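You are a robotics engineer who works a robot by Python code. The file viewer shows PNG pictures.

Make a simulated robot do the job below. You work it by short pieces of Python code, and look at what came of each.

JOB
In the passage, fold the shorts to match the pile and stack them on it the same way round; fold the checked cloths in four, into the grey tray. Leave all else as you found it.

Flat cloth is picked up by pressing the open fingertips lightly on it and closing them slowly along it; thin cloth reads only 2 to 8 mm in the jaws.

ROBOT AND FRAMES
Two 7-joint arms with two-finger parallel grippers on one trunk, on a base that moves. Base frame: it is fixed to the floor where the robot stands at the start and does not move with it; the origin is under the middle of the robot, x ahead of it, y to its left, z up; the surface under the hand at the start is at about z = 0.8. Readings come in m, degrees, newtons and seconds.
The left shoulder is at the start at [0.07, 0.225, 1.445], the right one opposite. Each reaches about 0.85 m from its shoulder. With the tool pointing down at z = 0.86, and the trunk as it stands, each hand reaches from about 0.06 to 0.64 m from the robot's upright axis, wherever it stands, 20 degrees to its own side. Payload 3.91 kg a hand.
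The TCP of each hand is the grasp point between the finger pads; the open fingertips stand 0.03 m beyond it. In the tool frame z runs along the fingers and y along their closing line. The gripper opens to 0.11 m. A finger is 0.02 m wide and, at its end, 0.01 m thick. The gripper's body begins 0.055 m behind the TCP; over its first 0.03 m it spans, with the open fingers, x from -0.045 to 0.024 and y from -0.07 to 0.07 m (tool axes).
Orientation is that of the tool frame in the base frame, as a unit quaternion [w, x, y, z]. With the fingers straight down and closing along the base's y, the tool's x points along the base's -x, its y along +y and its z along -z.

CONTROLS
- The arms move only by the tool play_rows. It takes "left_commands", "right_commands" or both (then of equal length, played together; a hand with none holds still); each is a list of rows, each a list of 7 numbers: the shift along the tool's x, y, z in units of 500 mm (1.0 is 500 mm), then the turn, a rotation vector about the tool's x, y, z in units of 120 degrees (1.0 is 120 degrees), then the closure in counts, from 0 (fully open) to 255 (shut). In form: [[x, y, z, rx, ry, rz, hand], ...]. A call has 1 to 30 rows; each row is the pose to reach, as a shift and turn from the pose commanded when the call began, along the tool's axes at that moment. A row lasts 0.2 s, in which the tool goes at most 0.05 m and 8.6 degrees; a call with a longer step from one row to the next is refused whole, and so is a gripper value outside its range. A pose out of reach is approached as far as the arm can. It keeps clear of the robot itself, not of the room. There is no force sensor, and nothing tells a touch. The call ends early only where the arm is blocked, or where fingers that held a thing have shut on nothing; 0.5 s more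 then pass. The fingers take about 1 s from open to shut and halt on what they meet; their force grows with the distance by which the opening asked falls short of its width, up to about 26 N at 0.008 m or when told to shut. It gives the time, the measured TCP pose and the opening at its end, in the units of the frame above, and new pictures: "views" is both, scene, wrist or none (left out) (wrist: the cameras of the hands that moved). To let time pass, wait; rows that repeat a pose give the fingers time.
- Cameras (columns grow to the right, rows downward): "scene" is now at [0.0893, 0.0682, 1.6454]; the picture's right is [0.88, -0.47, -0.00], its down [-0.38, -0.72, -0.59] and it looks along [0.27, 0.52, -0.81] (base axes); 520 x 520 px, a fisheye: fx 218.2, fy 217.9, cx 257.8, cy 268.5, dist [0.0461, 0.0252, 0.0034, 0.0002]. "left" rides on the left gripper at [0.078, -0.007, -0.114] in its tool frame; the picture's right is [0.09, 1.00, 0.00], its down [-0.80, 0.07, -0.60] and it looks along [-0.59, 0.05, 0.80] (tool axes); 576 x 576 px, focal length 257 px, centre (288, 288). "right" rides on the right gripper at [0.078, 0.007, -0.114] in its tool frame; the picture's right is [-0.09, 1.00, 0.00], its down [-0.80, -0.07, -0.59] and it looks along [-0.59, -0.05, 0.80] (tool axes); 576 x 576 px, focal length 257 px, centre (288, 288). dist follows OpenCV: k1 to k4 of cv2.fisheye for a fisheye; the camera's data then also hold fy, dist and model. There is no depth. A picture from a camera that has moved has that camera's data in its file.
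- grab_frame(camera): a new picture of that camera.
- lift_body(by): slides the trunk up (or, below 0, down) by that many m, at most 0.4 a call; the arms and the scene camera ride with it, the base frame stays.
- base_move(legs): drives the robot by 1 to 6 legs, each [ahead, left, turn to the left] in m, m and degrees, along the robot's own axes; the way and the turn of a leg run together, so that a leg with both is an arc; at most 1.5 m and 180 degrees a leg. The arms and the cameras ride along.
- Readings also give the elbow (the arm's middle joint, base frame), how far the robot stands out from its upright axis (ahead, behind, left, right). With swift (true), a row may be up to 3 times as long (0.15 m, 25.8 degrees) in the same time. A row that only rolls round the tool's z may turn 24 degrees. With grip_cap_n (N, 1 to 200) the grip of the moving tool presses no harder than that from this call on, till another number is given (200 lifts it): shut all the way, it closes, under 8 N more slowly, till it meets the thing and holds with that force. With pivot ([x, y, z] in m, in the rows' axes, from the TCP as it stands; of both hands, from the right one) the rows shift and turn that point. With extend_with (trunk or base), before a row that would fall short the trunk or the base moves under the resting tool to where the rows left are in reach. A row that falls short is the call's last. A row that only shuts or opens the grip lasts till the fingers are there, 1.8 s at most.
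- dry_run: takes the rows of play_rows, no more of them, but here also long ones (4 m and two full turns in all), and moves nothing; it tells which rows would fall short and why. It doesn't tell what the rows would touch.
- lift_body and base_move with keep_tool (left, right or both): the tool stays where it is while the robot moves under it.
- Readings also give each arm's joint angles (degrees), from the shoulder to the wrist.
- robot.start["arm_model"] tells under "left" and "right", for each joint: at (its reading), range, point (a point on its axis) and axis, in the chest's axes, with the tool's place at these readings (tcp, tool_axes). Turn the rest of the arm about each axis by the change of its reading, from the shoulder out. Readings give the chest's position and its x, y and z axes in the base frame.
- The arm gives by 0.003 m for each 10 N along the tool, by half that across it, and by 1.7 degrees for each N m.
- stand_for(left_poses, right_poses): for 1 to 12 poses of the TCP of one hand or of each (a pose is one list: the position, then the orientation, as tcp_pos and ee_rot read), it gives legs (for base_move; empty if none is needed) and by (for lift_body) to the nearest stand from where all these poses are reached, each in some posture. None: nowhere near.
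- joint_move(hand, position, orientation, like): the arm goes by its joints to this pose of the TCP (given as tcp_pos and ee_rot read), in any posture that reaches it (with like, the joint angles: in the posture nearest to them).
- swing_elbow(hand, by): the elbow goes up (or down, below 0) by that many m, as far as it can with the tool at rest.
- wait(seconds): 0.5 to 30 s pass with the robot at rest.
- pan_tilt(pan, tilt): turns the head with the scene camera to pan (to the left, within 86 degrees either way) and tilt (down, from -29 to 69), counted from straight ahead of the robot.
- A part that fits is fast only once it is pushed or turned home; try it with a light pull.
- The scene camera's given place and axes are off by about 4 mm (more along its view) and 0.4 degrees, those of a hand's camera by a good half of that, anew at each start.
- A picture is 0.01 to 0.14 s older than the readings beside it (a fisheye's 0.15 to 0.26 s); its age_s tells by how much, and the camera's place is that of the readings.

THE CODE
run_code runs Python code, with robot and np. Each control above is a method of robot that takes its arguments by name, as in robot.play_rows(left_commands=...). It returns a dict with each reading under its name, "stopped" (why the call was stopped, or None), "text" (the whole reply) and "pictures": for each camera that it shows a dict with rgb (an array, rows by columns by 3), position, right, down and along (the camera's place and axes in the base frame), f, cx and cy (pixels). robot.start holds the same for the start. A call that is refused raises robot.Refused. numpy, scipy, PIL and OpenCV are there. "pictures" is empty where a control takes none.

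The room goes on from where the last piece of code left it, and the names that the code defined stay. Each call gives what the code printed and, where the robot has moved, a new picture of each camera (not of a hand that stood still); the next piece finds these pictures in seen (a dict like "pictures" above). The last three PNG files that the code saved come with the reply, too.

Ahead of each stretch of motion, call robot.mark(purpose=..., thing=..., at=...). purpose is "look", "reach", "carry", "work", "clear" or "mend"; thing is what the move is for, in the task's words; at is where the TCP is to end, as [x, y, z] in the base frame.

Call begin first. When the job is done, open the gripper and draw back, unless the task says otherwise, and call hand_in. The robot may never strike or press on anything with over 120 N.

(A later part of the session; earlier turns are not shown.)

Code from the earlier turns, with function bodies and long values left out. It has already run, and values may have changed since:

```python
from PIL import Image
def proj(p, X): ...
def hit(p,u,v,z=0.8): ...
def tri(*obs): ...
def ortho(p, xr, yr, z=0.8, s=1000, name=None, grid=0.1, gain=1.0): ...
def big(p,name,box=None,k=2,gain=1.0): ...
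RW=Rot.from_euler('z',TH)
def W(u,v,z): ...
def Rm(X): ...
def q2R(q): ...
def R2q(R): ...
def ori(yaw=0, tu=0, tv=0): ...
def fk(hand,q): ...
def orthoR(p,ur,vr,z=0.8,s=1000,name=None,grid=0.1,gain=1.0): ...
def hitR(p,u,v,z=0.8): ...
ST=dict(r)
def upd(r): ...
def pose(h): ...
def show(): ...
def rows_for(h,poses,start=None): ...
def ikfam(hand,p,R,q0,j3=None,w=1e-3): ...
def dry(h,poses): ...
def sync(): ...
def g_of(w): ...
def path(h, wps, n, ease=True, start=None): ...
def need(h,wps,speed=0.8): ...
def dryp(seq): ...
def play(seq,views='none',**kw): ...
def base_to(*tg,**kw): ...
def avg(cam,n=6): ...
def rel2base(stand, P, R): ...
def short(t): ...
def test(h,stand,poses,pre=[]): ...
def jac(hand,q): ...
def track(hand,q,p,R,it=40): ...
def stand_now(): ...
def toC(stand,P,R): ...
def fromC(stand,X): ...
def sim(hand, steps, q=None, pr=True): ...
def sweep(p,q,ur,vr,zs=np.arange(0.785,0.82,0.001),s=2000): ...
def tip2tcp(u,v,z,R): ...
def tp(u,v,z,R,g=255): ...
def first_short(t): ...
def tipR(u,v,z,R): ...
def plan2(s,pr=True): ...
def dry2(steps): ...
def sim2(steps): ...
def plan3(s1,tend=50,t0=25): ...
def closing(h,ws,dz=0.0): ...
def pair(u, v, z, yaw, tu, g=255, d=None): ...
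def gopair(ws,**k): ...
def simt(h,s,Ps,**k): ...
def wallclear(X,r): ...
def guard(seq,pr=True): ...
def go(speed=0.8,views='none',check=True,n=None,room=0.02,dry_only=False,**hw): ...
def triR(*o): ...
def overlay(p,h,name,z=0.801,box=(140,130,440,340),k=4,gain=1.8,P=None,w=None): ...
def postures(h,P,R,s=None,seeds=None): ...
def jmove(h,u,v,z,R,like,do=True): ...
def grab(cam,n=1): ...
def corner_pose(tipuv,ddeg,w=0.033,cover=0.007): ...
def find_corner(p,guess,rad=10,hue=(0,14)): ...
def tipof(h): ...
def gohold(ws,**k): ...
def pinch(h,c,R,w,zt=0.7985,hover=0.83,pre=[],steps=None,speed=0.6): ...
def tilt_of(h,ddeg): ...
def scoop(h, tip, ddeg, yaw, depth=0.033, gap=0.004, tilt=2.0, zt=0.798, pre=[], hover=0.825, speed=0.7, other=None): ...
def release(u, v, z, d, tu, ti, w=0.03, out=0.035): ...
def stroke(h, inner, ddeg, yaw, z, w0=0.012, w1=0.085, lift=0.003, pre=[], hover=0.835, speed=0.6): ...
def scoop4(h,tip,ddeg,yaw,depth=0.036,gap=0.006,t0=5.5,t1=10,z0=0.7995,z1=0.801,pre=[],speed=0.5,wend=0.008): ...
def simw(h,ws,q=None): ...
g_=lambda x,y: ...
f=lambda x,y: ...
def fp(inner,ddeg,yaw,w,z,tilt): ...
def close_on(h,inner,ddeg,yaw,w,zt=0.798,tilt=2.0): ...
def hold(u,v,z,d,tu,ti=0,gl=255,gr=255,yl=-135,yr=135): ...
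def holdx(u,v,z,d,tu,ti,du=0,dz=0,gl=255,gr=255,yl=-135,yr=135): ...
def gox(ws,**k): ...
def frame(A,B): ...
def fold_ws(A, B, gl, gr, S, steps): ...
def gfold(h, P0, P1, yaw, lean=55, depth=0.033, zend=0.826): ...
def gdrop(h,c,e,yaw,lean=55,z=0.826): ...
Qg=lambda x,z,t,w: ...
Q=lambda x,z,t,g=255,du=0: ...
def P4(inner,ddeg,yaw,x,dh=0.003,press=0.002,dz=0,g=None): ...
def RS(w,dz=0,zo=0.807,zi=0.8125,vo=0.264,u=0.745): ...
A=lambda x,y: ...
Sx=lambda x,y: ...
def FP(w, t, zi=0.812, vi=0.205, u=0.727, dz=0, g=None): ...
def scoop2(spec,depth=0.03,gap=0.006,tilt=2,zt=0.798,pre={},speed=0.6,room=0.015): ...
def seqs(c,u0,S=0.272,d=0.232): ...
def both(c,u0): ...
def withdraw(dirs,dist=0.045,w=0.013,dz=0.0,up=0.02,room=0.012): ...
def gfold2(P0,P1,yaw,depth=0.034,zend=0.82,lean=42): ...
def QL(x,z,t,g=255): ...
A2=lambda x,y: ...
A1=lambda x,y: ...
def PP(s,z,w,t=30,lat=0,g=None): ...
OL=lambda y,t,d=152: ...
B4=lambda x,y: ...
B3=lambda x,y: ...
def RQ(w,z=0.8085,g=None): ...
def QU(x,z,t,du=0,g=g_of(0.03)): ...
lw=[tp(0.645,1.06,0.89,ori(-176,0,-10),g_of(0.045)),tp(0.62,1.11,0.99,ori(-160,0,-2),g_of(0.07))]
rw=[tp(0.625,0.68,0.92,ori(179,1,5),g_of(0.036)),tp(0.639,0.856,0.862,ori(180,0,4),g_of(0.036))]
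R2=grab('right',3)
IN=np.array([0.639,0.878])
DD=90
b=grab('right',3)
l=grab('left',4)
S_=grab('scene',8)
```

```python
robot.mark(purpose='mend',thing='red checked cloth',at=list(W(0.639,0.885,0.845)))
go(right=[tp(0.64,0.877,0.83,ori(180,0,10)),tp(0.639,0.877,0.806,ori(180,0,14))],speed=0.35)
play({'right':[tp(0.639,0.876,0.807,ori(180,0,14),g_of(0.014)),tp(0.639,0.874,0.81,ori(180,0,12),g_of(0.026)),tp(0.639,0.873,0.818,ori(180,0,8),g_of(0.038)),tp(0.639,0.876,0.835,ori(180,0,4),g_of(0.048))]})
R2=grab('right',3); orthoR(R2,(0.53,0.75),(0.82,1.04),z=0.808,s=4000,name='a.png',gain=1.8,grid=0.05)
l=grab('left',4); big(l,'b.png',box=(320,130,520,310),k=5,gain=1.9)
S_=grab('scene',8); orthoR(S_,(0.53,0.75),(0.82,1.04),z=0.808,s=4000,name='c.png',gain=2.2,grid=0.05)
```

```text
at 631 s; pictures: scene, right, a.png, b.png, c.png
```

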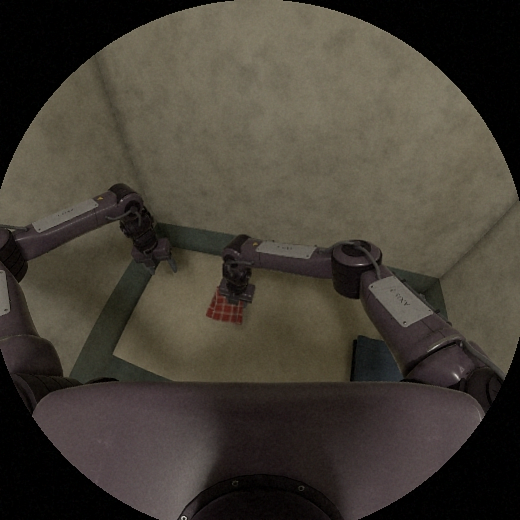

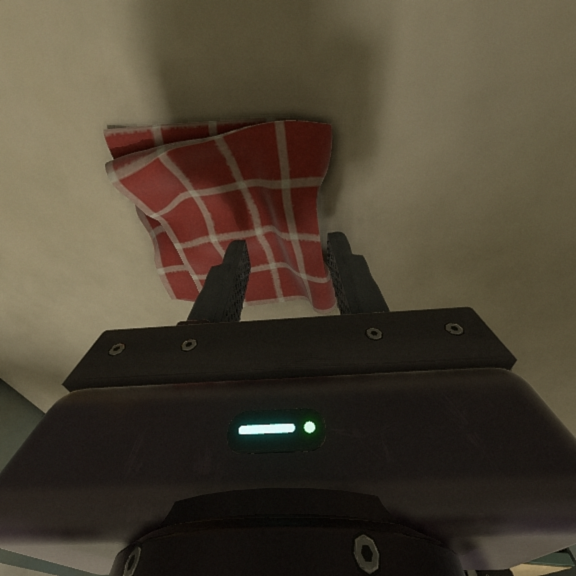

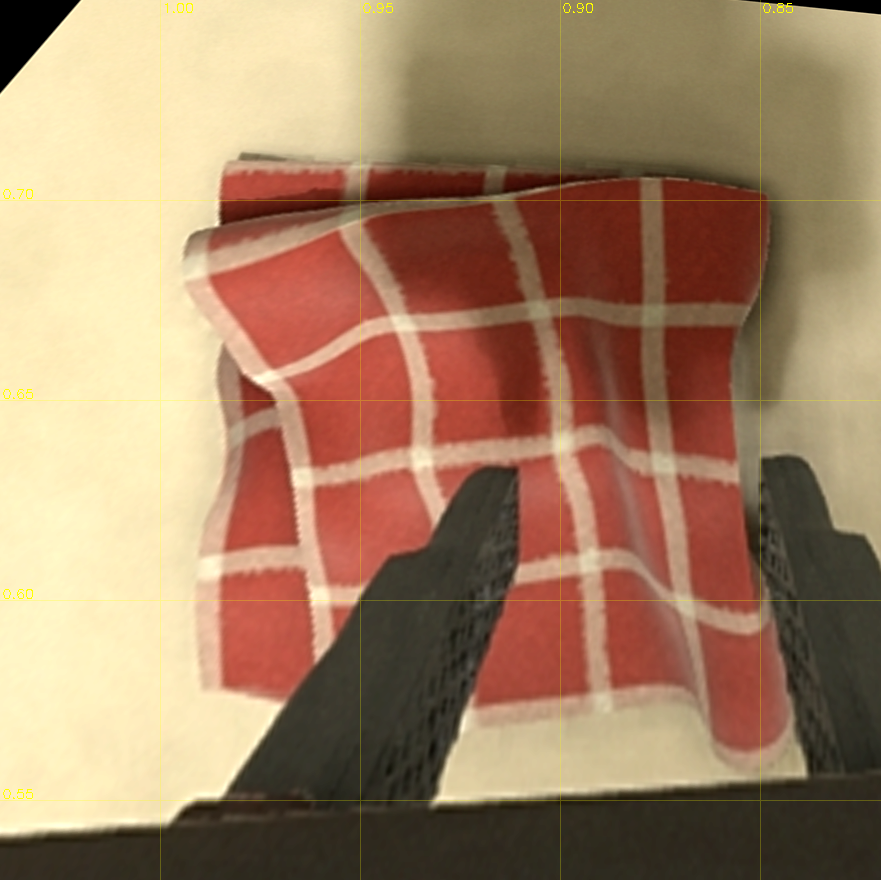

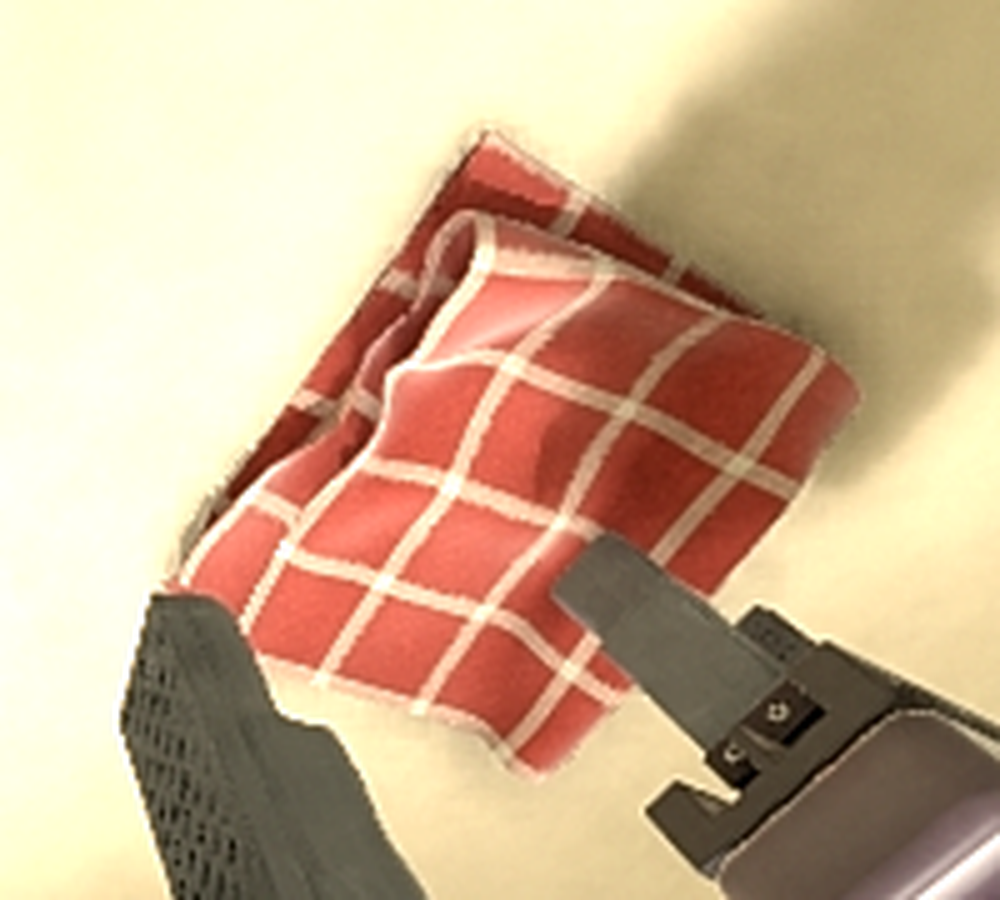

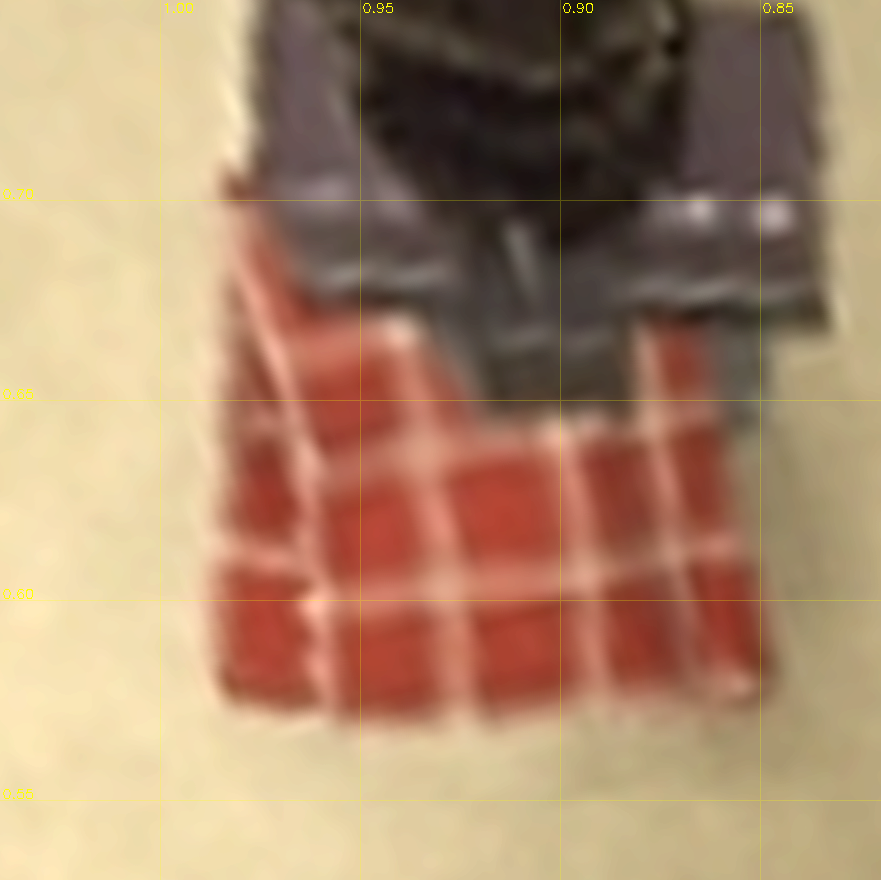

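```python
Lp=lambda x,y:(l,320+x/5-0.4,130+y/5-0.4)
def Rp(x,y): return (R2,)+tuple(proj(R2,W(0.75-y/4000,1.04-x/4000,0.808)))
for k,(p,q) in {'top hem u.60':((287,549),(320,596)),'top hem u.63':((366,462),(303,478)),'top hem u.655':((398,374),(270,382)),'2nd hem u.61':((256,494),(208,567)),'2nd hem u.64':((358,402),(236,435)),'top l1 u.60':((378,583),(447,590)),'top l1 u.635':((452,487),(422,460)),'top l2 u.61':((490,610),(593,566)),'top l2 u.64':((566,524),(565,440)),'top l3 u.60':((577,667),(686,604)),'top l1 u.67':((510,364),(402,325)),'far corner':((484,262),(196,275))}.items(): print(k,triR(Lp(*p),Rp(*q)))
```

```text
top hem u.60 (array([0.6004, 0.9614, 0.8057]), [[-0.1, 0.6], [-0.4, -0.9]])
top hem u.63 (array([0.6323, 0.9617, 0.8121]), [[0.0, -0.2], [0.1, 0.3]])
top hem u.655 (array([0.6551, 0.9696, 0.8123]), [[0.3, -0.7], [0.6, 1.3]])
2nd hem u.61 (array([0.6125, 0.9837, 0.8138]), [[-0.1, 0.4], [-0.3, -0.6]])
2nd hem u.64 (array([0.6446, 0.9757, 0.8154]), [[-0.0, 0.1], [-0.0, -0.1]])
top l1 u.60 (array([0.6018, 0.9298, 0.8047]), [[-0.2, 1.0], [-0.6, -1.5]])
top l1 u.635 (array([0.6356, 0.934 , 0.8093]), [[-0.0, 0.0], [-0.0, -0.0]])
top l2 u.61 (array([0.6079, 0.8929, 0.8041]), [[-0.2, 1.2], [-0.8, -2.0]])
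top l2 u.64 (array([0.6407, 0.8982, 0.8102]), [[0.0, -0.1], [0.1, 0.3]])
top l3 u.60 (array([0.6081, 0.8683, 0.8191]), [[-0.1, 0.9], [-0.7, -1.5]])
top l1 u.67 (array([0.6678, 0.9407, 0.8055]), [[0.0, -0.1], [0.1, 0.3]])
far corner (array([0.6849, 0.9764, 0.8268]), [[0.1, -0.2], [0.2, 0.5]])
at 631 s; pictures: none, as the robot has not moved
```

```python
IN=np.array([0.661,0.893]); DD=90; K=dict(dh=0.0015,press=0.002)
robot.mark(purpose='mend',thing='red checked cloth',at=list(W(0.661,0.89,0.83)))
go(right=[P4(IN,DD,180,0.05,dz=0.03,**K),P4(IN,DD,180,0.05,**K)],speed=0.35)
print(tipof('right').round(4),tilt_of('right',DD)); a=grab('right'); big(a,'a.png',box=(40,60,400,330),k=3,gain=1.8)
play({'right':[P4(IN,DD,180,x,**K) for x in np.linspace(0.05,0.0135,11)[1:]]+[P4(IN,DD,180,0.006,g=255,**K)]*2})
print(tipof('right').round(4),ST['right_opening']); b=grab('right',2); big(b,'b.png',box=(40,60,400,330),k=3,gain=1.8)
l=grab('left',4); big(l,'c.png',box=(320,130,520,310),k=5,gain=1.9)
```

```text
[0.6614 0.8689 0.8013] 1.6
[0.6617 0.8907 0.8016] 0.0084
at 635 s; pictures: scene, right, a.png, b.png, c.png
```

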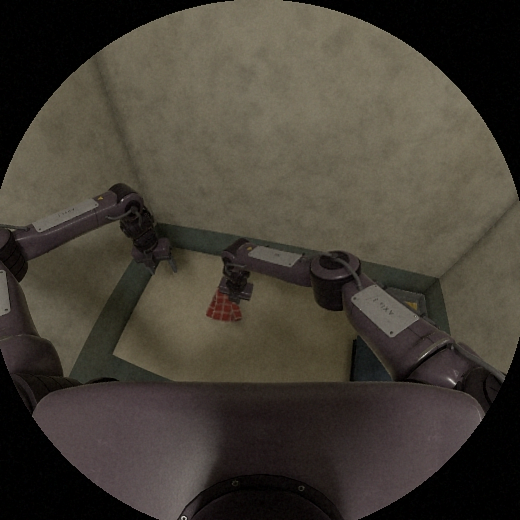

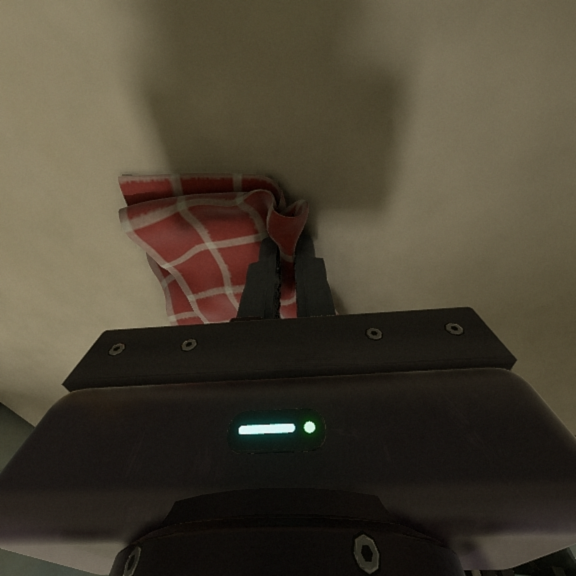

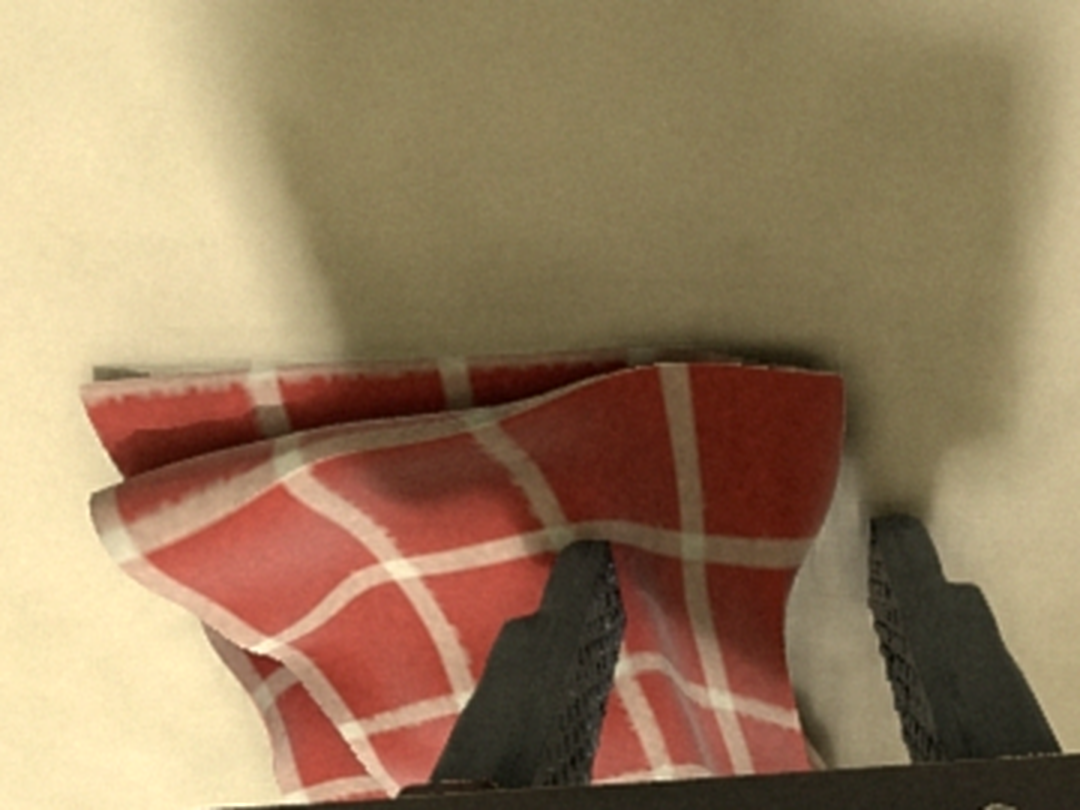

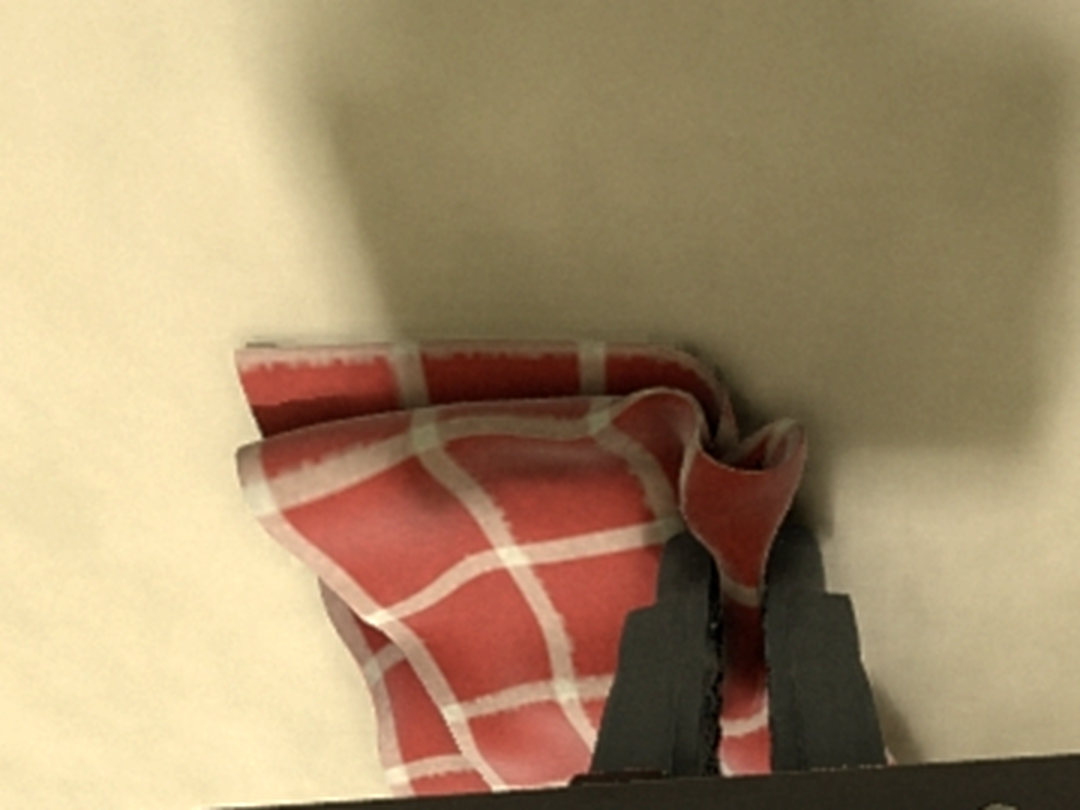

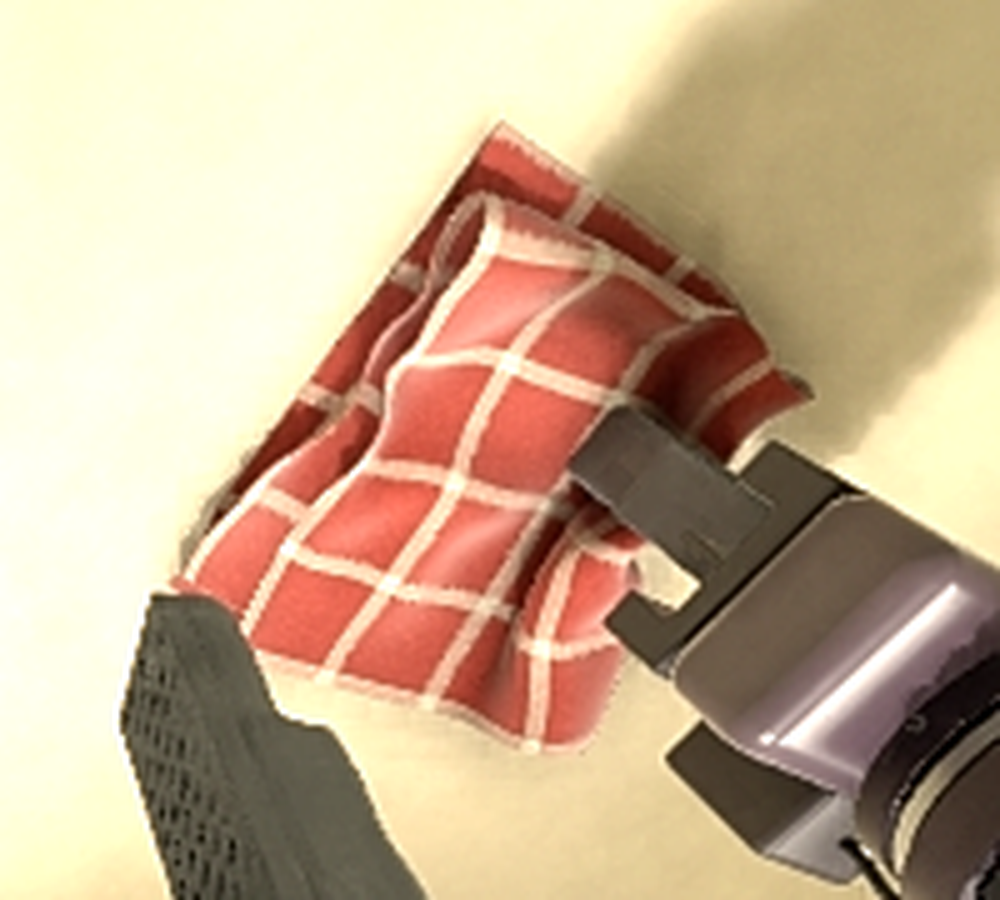

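```python
show()
pl=grab('left',3); pr_=grab('right',3); ps=grab('scene',3)
big(pl,'a.png',k=1.6); big(pr_,'b.png',k=1.6); big(ps,'c.png',k=1.8)
print(tipof('right'))
```

```text
left room [0.6188 1.1126 1.0195] z [ 0.   -0.03 -1.  ] x [ 0.94  0.34 -0.01] open 0.0695 elbow [0.35 1.19 1.37] [98.2, 52.5, -114.9, 89.9, -70.7, 6.6, -46.4]
right room [0.6617 0.8879 0.8315] z [ 0.    0.09 -1.  ] x [1. 0. 0.] open 0.0084 elbow [0.56 0.63 1.23] [64.9, -11.5, -107.5, 38.8, -58.2, -4.3, -24.3]
base [0.199 0.692] 13.8 chest z 1.354 out [0.61, 0.26, 0.53, 0.29] stopped None t 635.5
[0.66170309 0.89072453 0.80163283]
at 635 s; pictures: a.png, b.png, c.png
```

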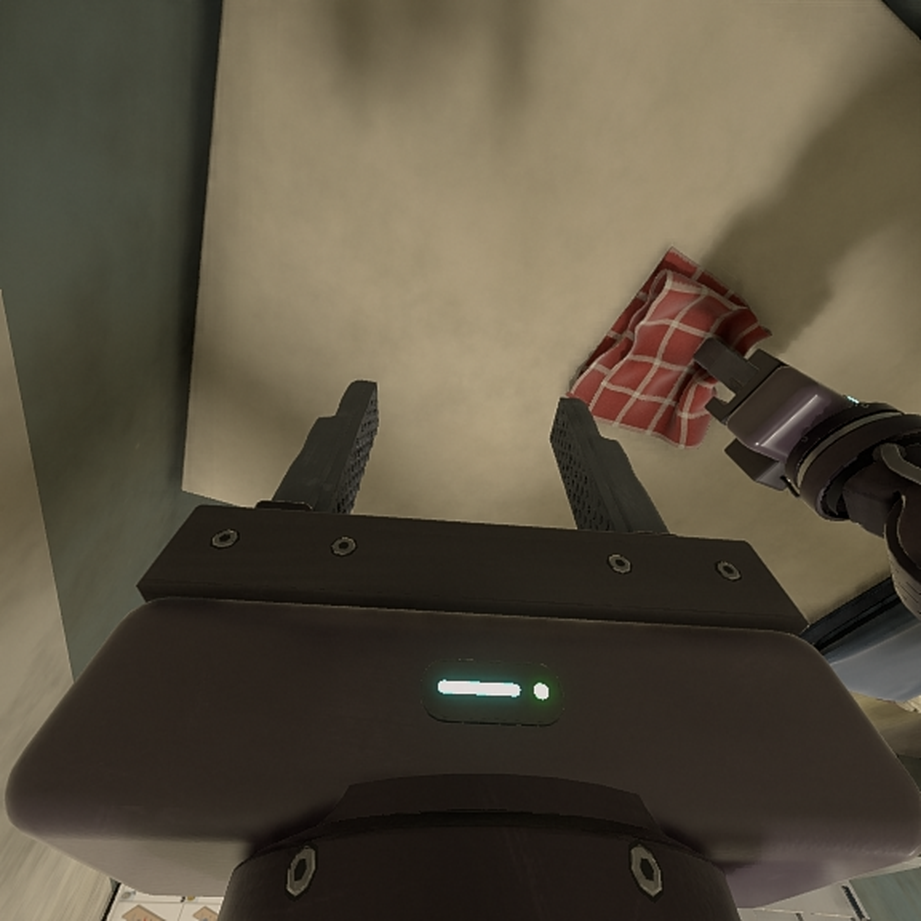

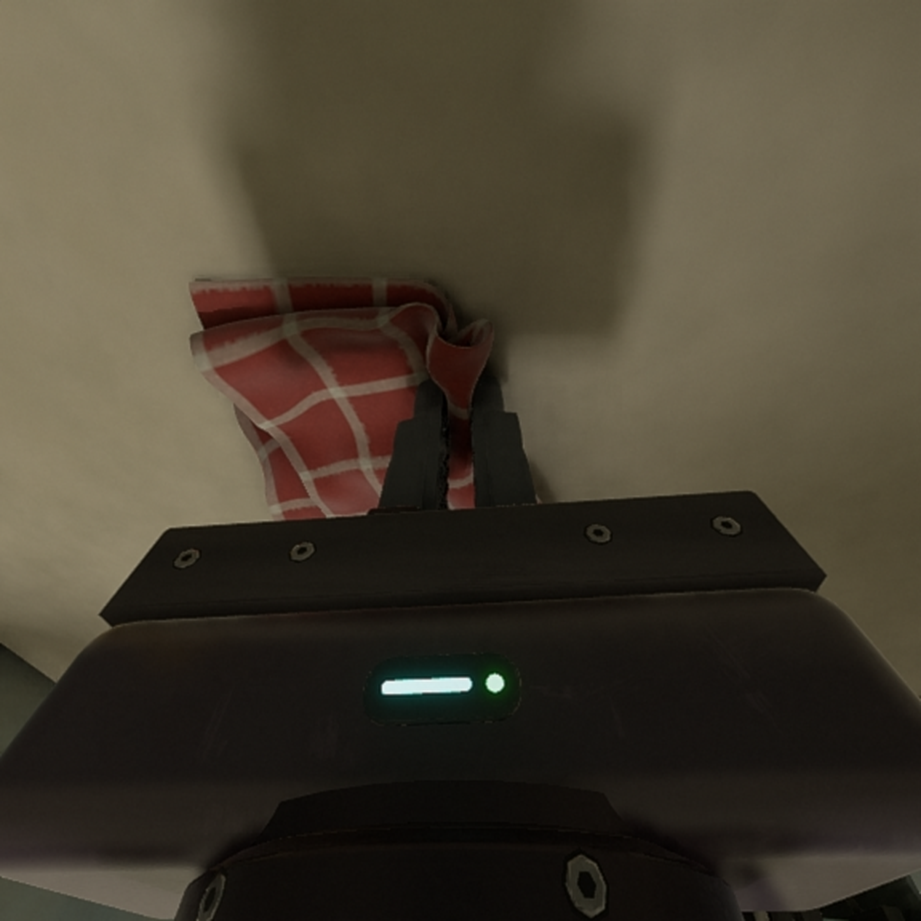

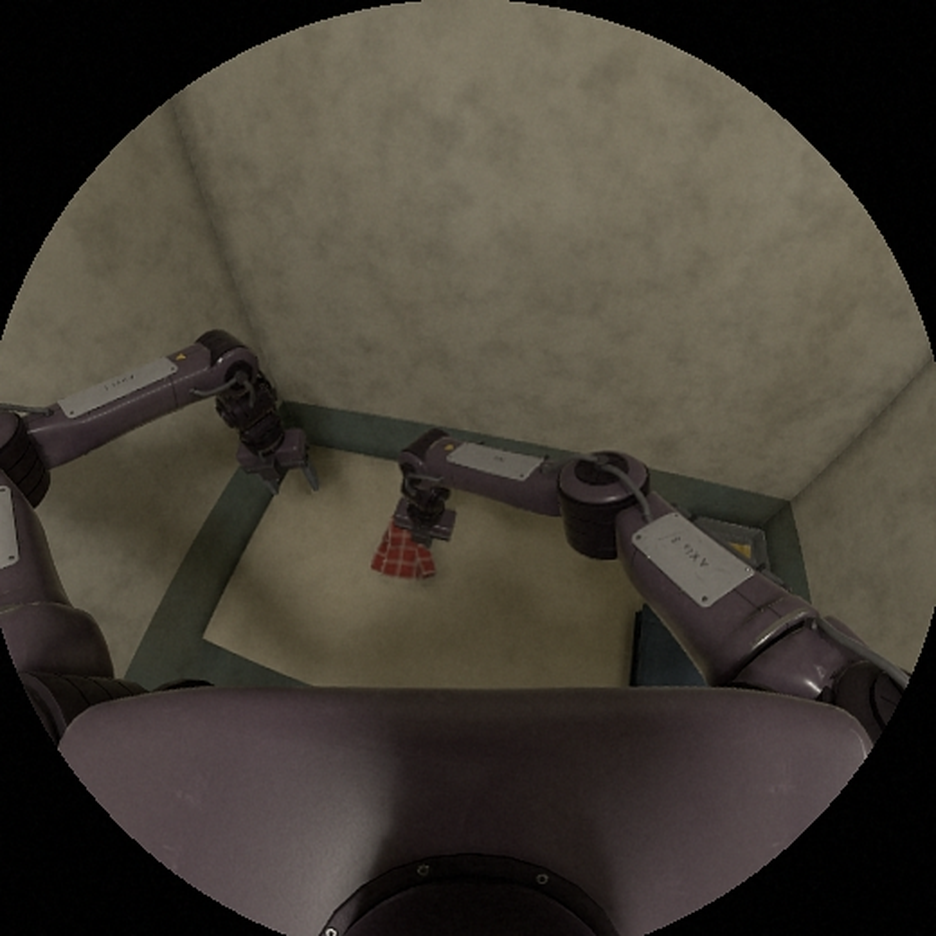

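```python
R=ori(180,0,5)
robot.mark(purpose='carry',thing='red checked cloth',at=list(tip2tcp(0.663,0.888,0.845,R)))
r=go(right=[tp(0.662,0.890,0.82,R),tp(0.663,0.888,0.845,R)],speed=0.35)
show()
pl=grab('left',3); pr_=grab('right',3); ps=grab('scene',3)
big(pl,'a.png',box=(300,100,560,340),k=3.5,gain=1.3); big(pr_,'b.png',box=(80,120,400,360),k=3,gain=1.5); big(ps,'c.png',box=(170,250,290,350),k=7,gain=1.5)
```

```text
left room [0.6195 1.1122 1.0196] z [ 0.   -0.03 -1.  ] x [ 0.94  0.34 -0.01] open 0.0695 elbow [0.35 1.19 1.37] [98.3, 52.5, -114.8, 90.1, -70.7, 6.6, -46.3]
right room [0.6636 0.8852 0.8745] z [ 0.    0.08 -1.  ] x [1. 0. 0.] open 0.0079 elbow [0.58 0.61 1.25] [69.7, -7.0, -103.9, 49.3, -63.5, -6.8, -19.7]
base [0.199 0.692] 13.8 chest z 1.354 out [0.61, 0.26, 0.53, 0.28] stopped None t 636.5
at 637 s; pictures: scene, right, a.png, b.png, c.png
```

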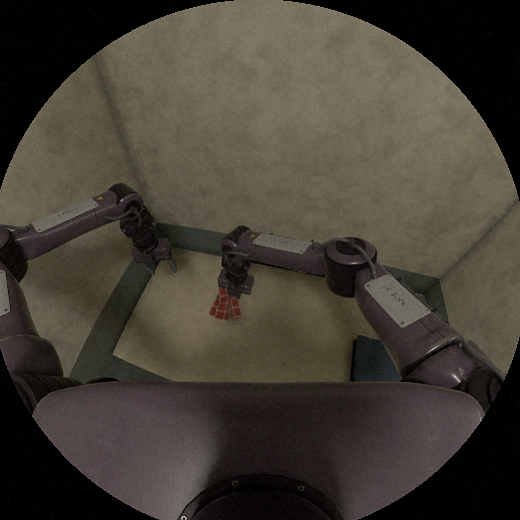

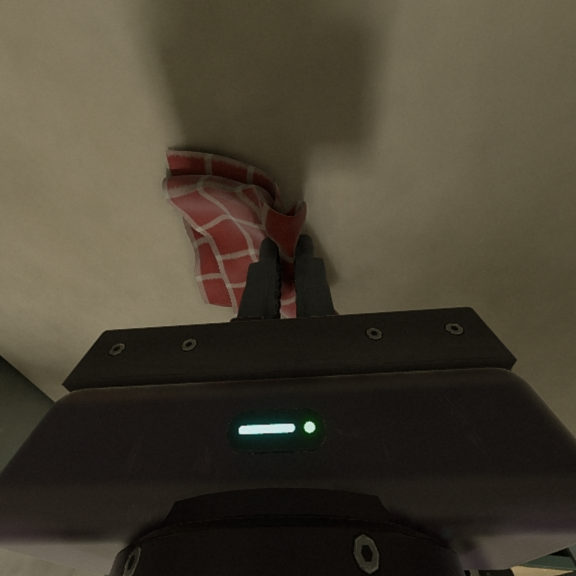

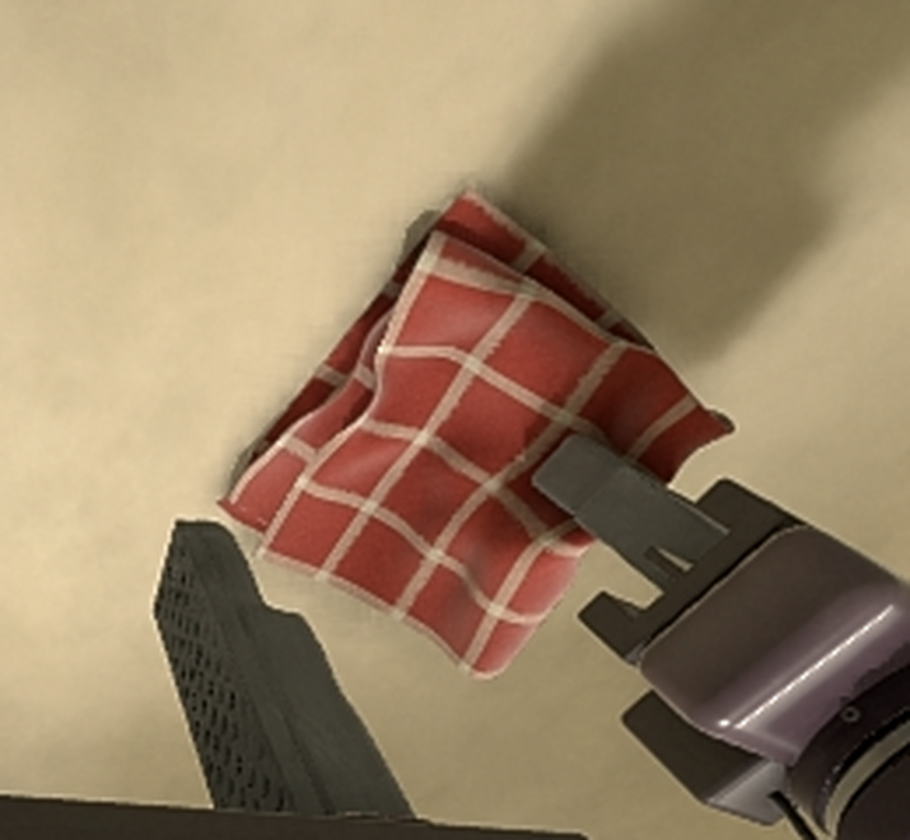

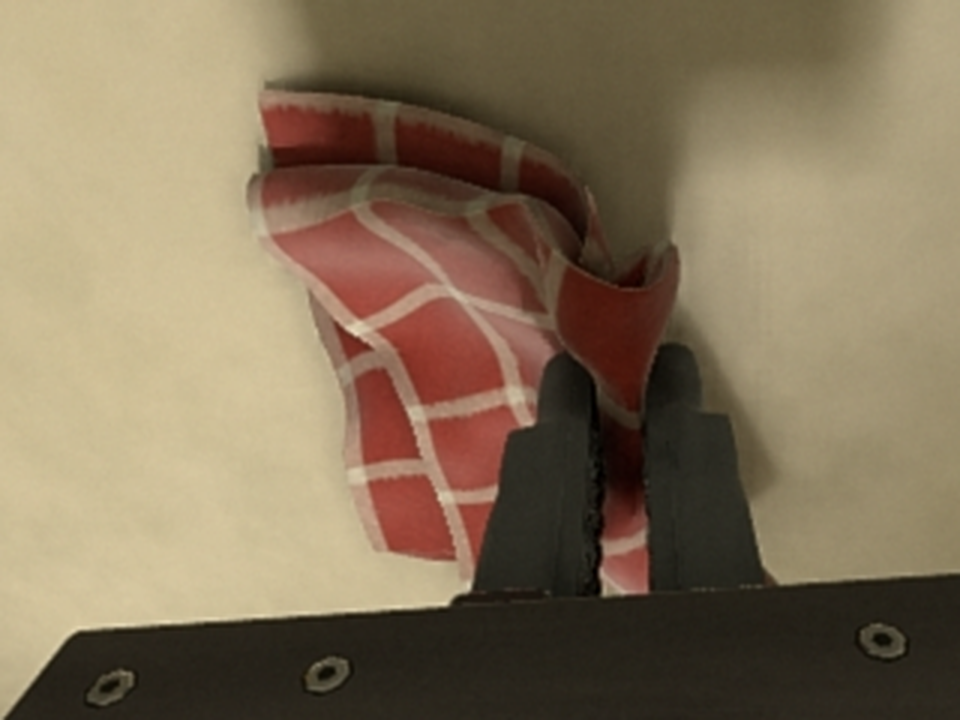

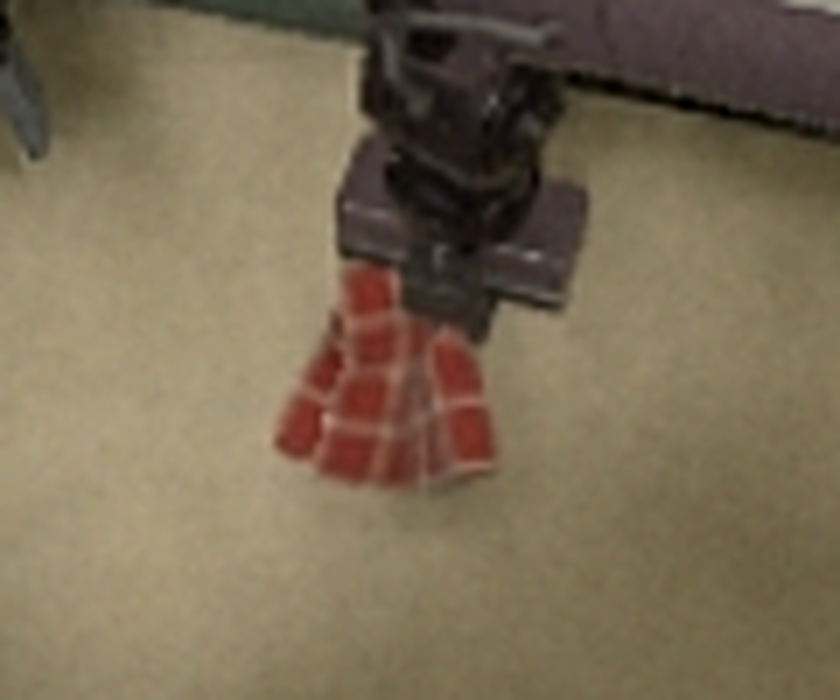

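```python
R=ori(180,3,6)
robot.mark(purpose='carry',thing='red checked cloth',at=list(tip2tcp(0.675,0.85,0.935,R)))
r=go(right=[tp(0.665,0.882,0.885,ori(180,1,5)),tp(0.675,0.85,0.935,R)],speed=0.4)
show()
pl=grab('left',3); pr_=grab('right',3); ps=grab('scene',3)
big(pl,'a.png',box=(316,100,576,340),k=3.5,gain=1.3); big(pr_,'b.png',box=(80,120,400,360),k=3,gain=1.5); big(ps,'c.png',box=(180,240,300,340),k=7,gain=1.5)
```

```text
left room [0.6192 1.1123 1.0195] z [ 0.   -0.03 -1.  ] x [ 0.94  0.34 -0.01] open 0.0695 elbow [0.35 1.19 1.37] [98.3, 52.6, -114.8, 90.1, -70.7, 6.6, -46.3]
right room [0.6739 0.8461 0.9653] z [ 0.05  0.1  -0.99] x [ 1.   -0.    0.05] open 0.0079 elbow [0.61 0.54 1.29] [79.1, 7.1, -98.5, 73.9, -70.9, -9.7, -10.6]
base [0.199 0.692] 13.8 chest z 1.3538 out [0.61, 0.26, 0.53, 0.31] stopped None t 638.5
at 639 s; pictures: scene, right, a.png, b.png, c.png
```

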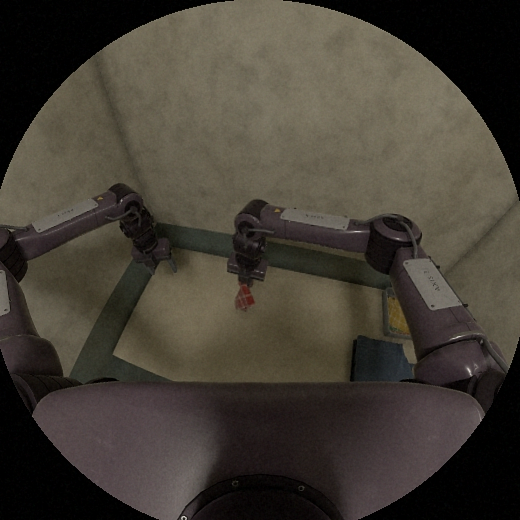

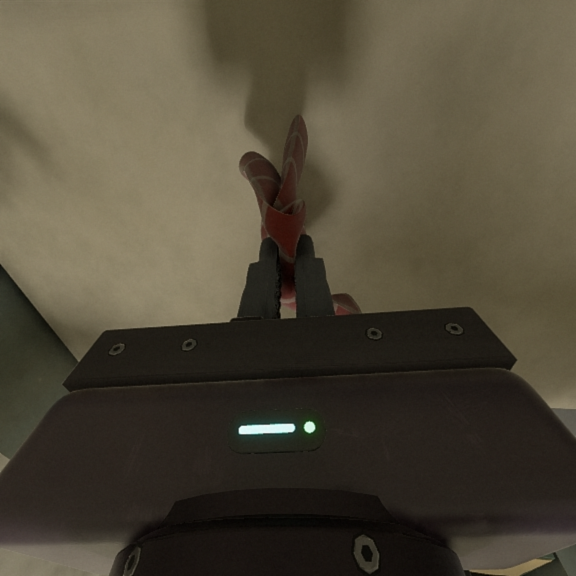

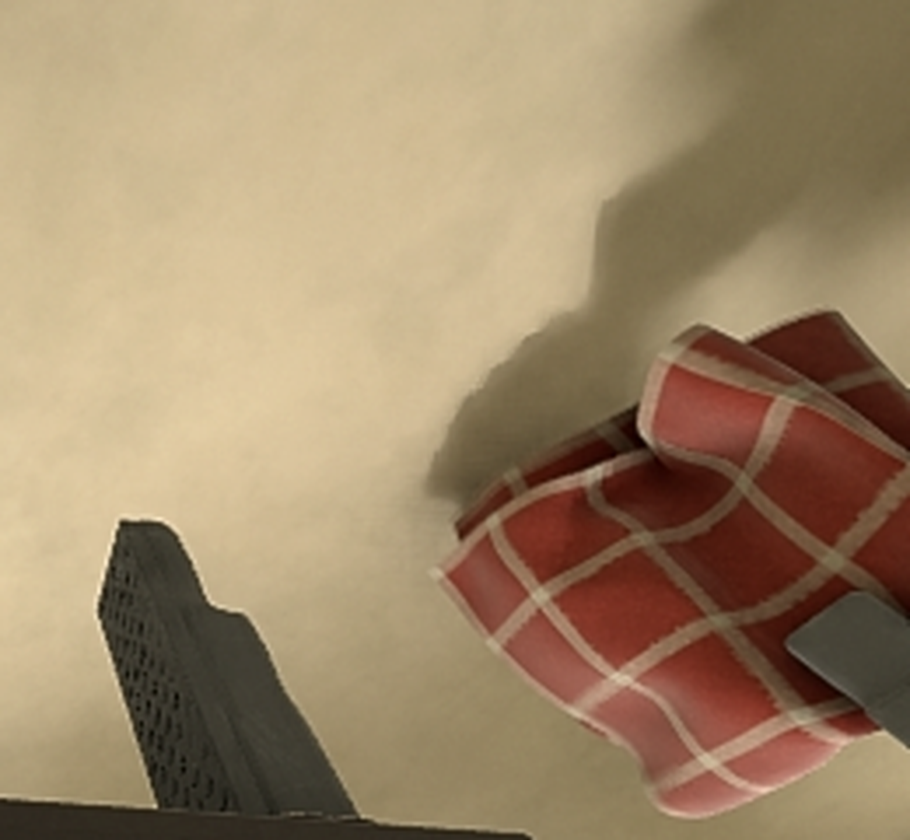

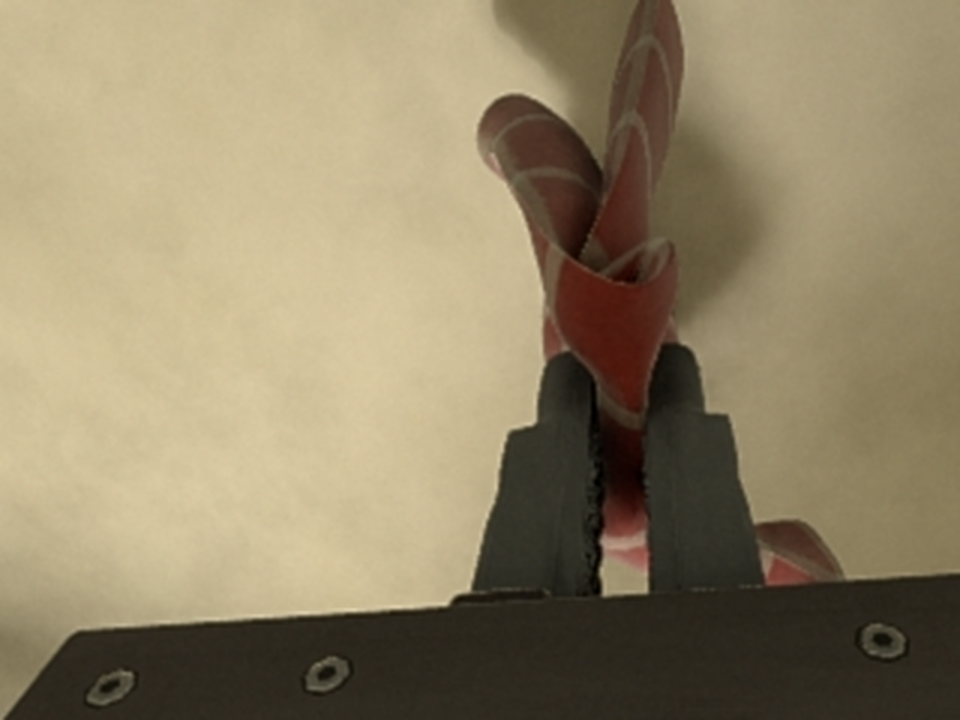

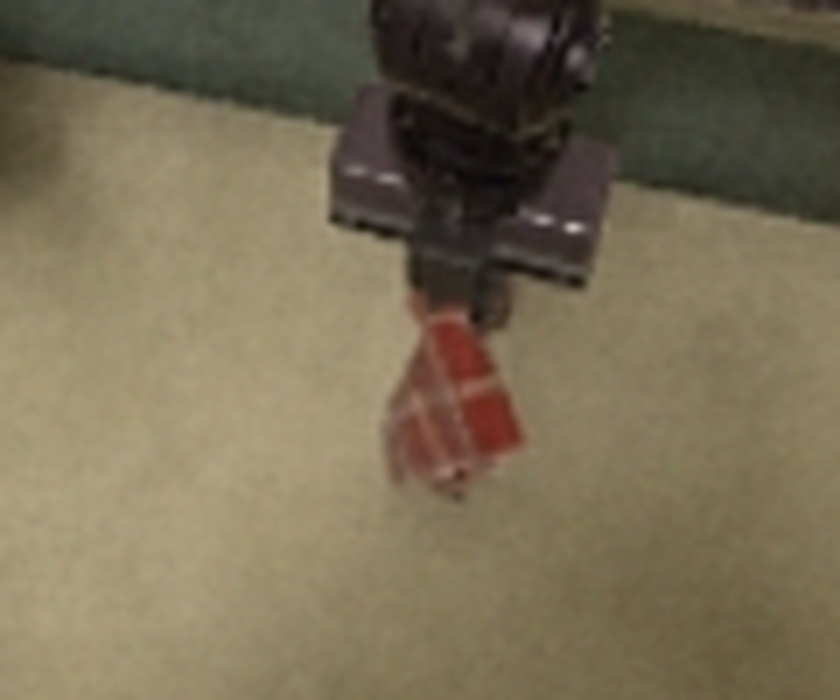

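```python
big(pl,'a.png',k=1.6,gain=1.2)
def vplane(p,v0,ur,zr,s=3500,gain=1.4,name='b.png'):
    us=np.arange(ur[0],ur[1],1/s); zs=np.arange(zr[1],zr[0],-1/s)
    U,Z=np.meshgrid(us,zs)
    X=np.stack([U,np.full_like(U,v0),Z],-1).reshape(-1,3)
    Xb=RW.apply(X)
    px=proj(p,Xb).reshape(U.shape+(2,)).astype(np.float32)
    import cv2
    im=cv2.remap(np.clip(p['rgb']*gain,0,255).astype(np.uint8),px[...,0],px[...,1],cv2.INTER_CUBIC)
    for u in np.arange(np.ceil(ur[0]*50)/50,ur[1],0.02):
        x=int((u-ur[0])*s); cv2.line(im,(x,0),(x,im.shape[0]),(0,255,255),1); cv2.putText(im,'%.2f'%u,(x+2,12),0,0.4,(255,255,0),1)
    for z in np.arange(np.ceil(zr[0]*50)/50,zr[1],0.02):
        y=int((zr[1]-z)*s); cv2.line(im,(0,y),(im.shape[1],y),(0,255,255),1); cv2.putText(im,'%.2f'%z,(2,y-2),0,0.4,(255,255,0),1)
    Image.fromarray(im).save(name)
print(W(1,0,0),RW.apply([1,0,0]))
vplane(pl,0.856,(0.55,0.78),(0.79,0.99))
```

```text
[0.99357186 0.11320321 0.        ] [0.99357186 0.11320321 0.        ]
at 639 s; pictures: a.png, b.png
```

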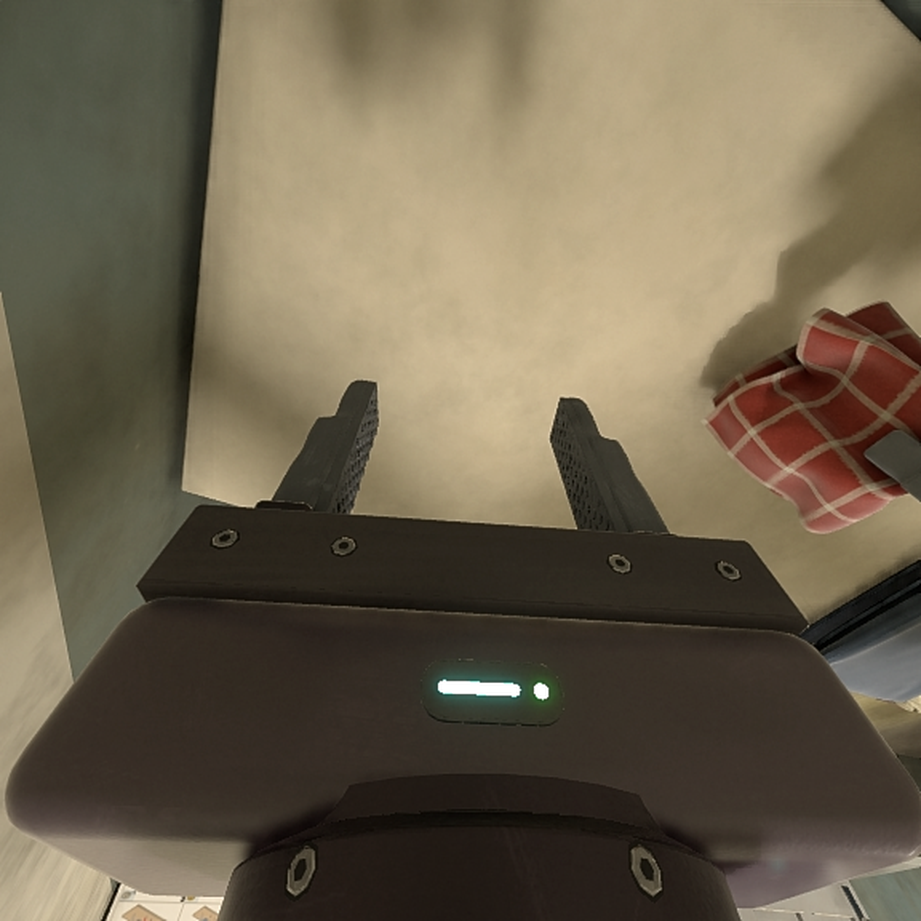

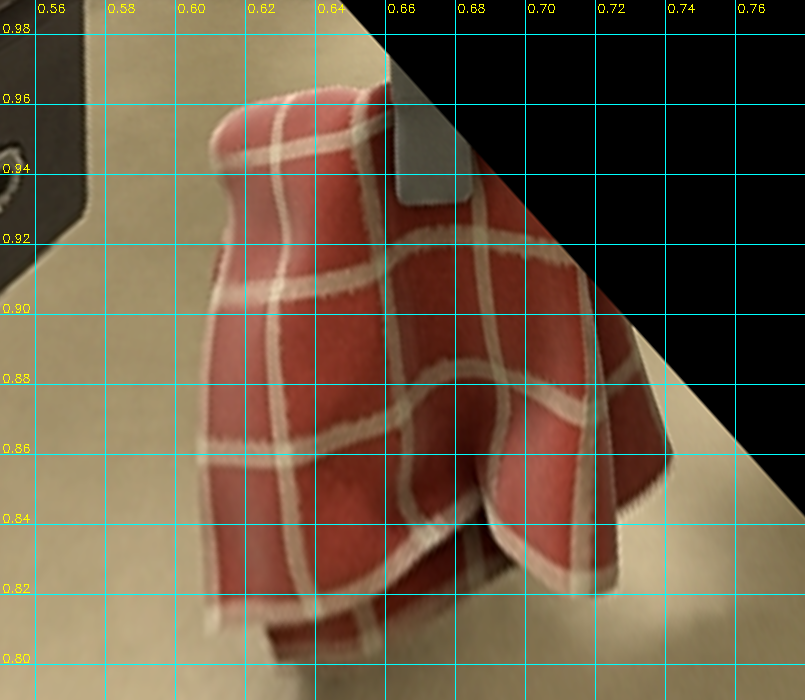

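```python
u0=0.752
def O(tv,tu=5): return ori(180,tu,tv)
wps=[tp(0.70,0.72,0.96,O(6,4)),tp(0.73,0.52,0.962,O(6)),tp(u0,0.39,0.95,O(6)),tp(u0,0.35,0.928,O(7)),tp(u0,0.305,0.908,O(7)),tp(u0,0.26,0.889,O(4)),tp(u0,0.228,0.873,O(-2)),tp(u0,0.208,0.861,O(-6))]
fin=[tp(u0,0.192,0.852,O(-11)),tp(u0,0.179,0.845,O(-15)),tp(u0,0.170,0.842,O(-18))]
go(right=wps+fin,speed=0.5,dry_only=True)
ps=grab('scene',4); big(ps,'a.png',box=(340,260,460,390),k=7,gain=1.8)
```

```text
right least wall room 0.016 hand row 36 end q [  71   67 -114   62  -49   -7  -76]
every row is in reach
at 639 s; pictures: scene, a.png
```

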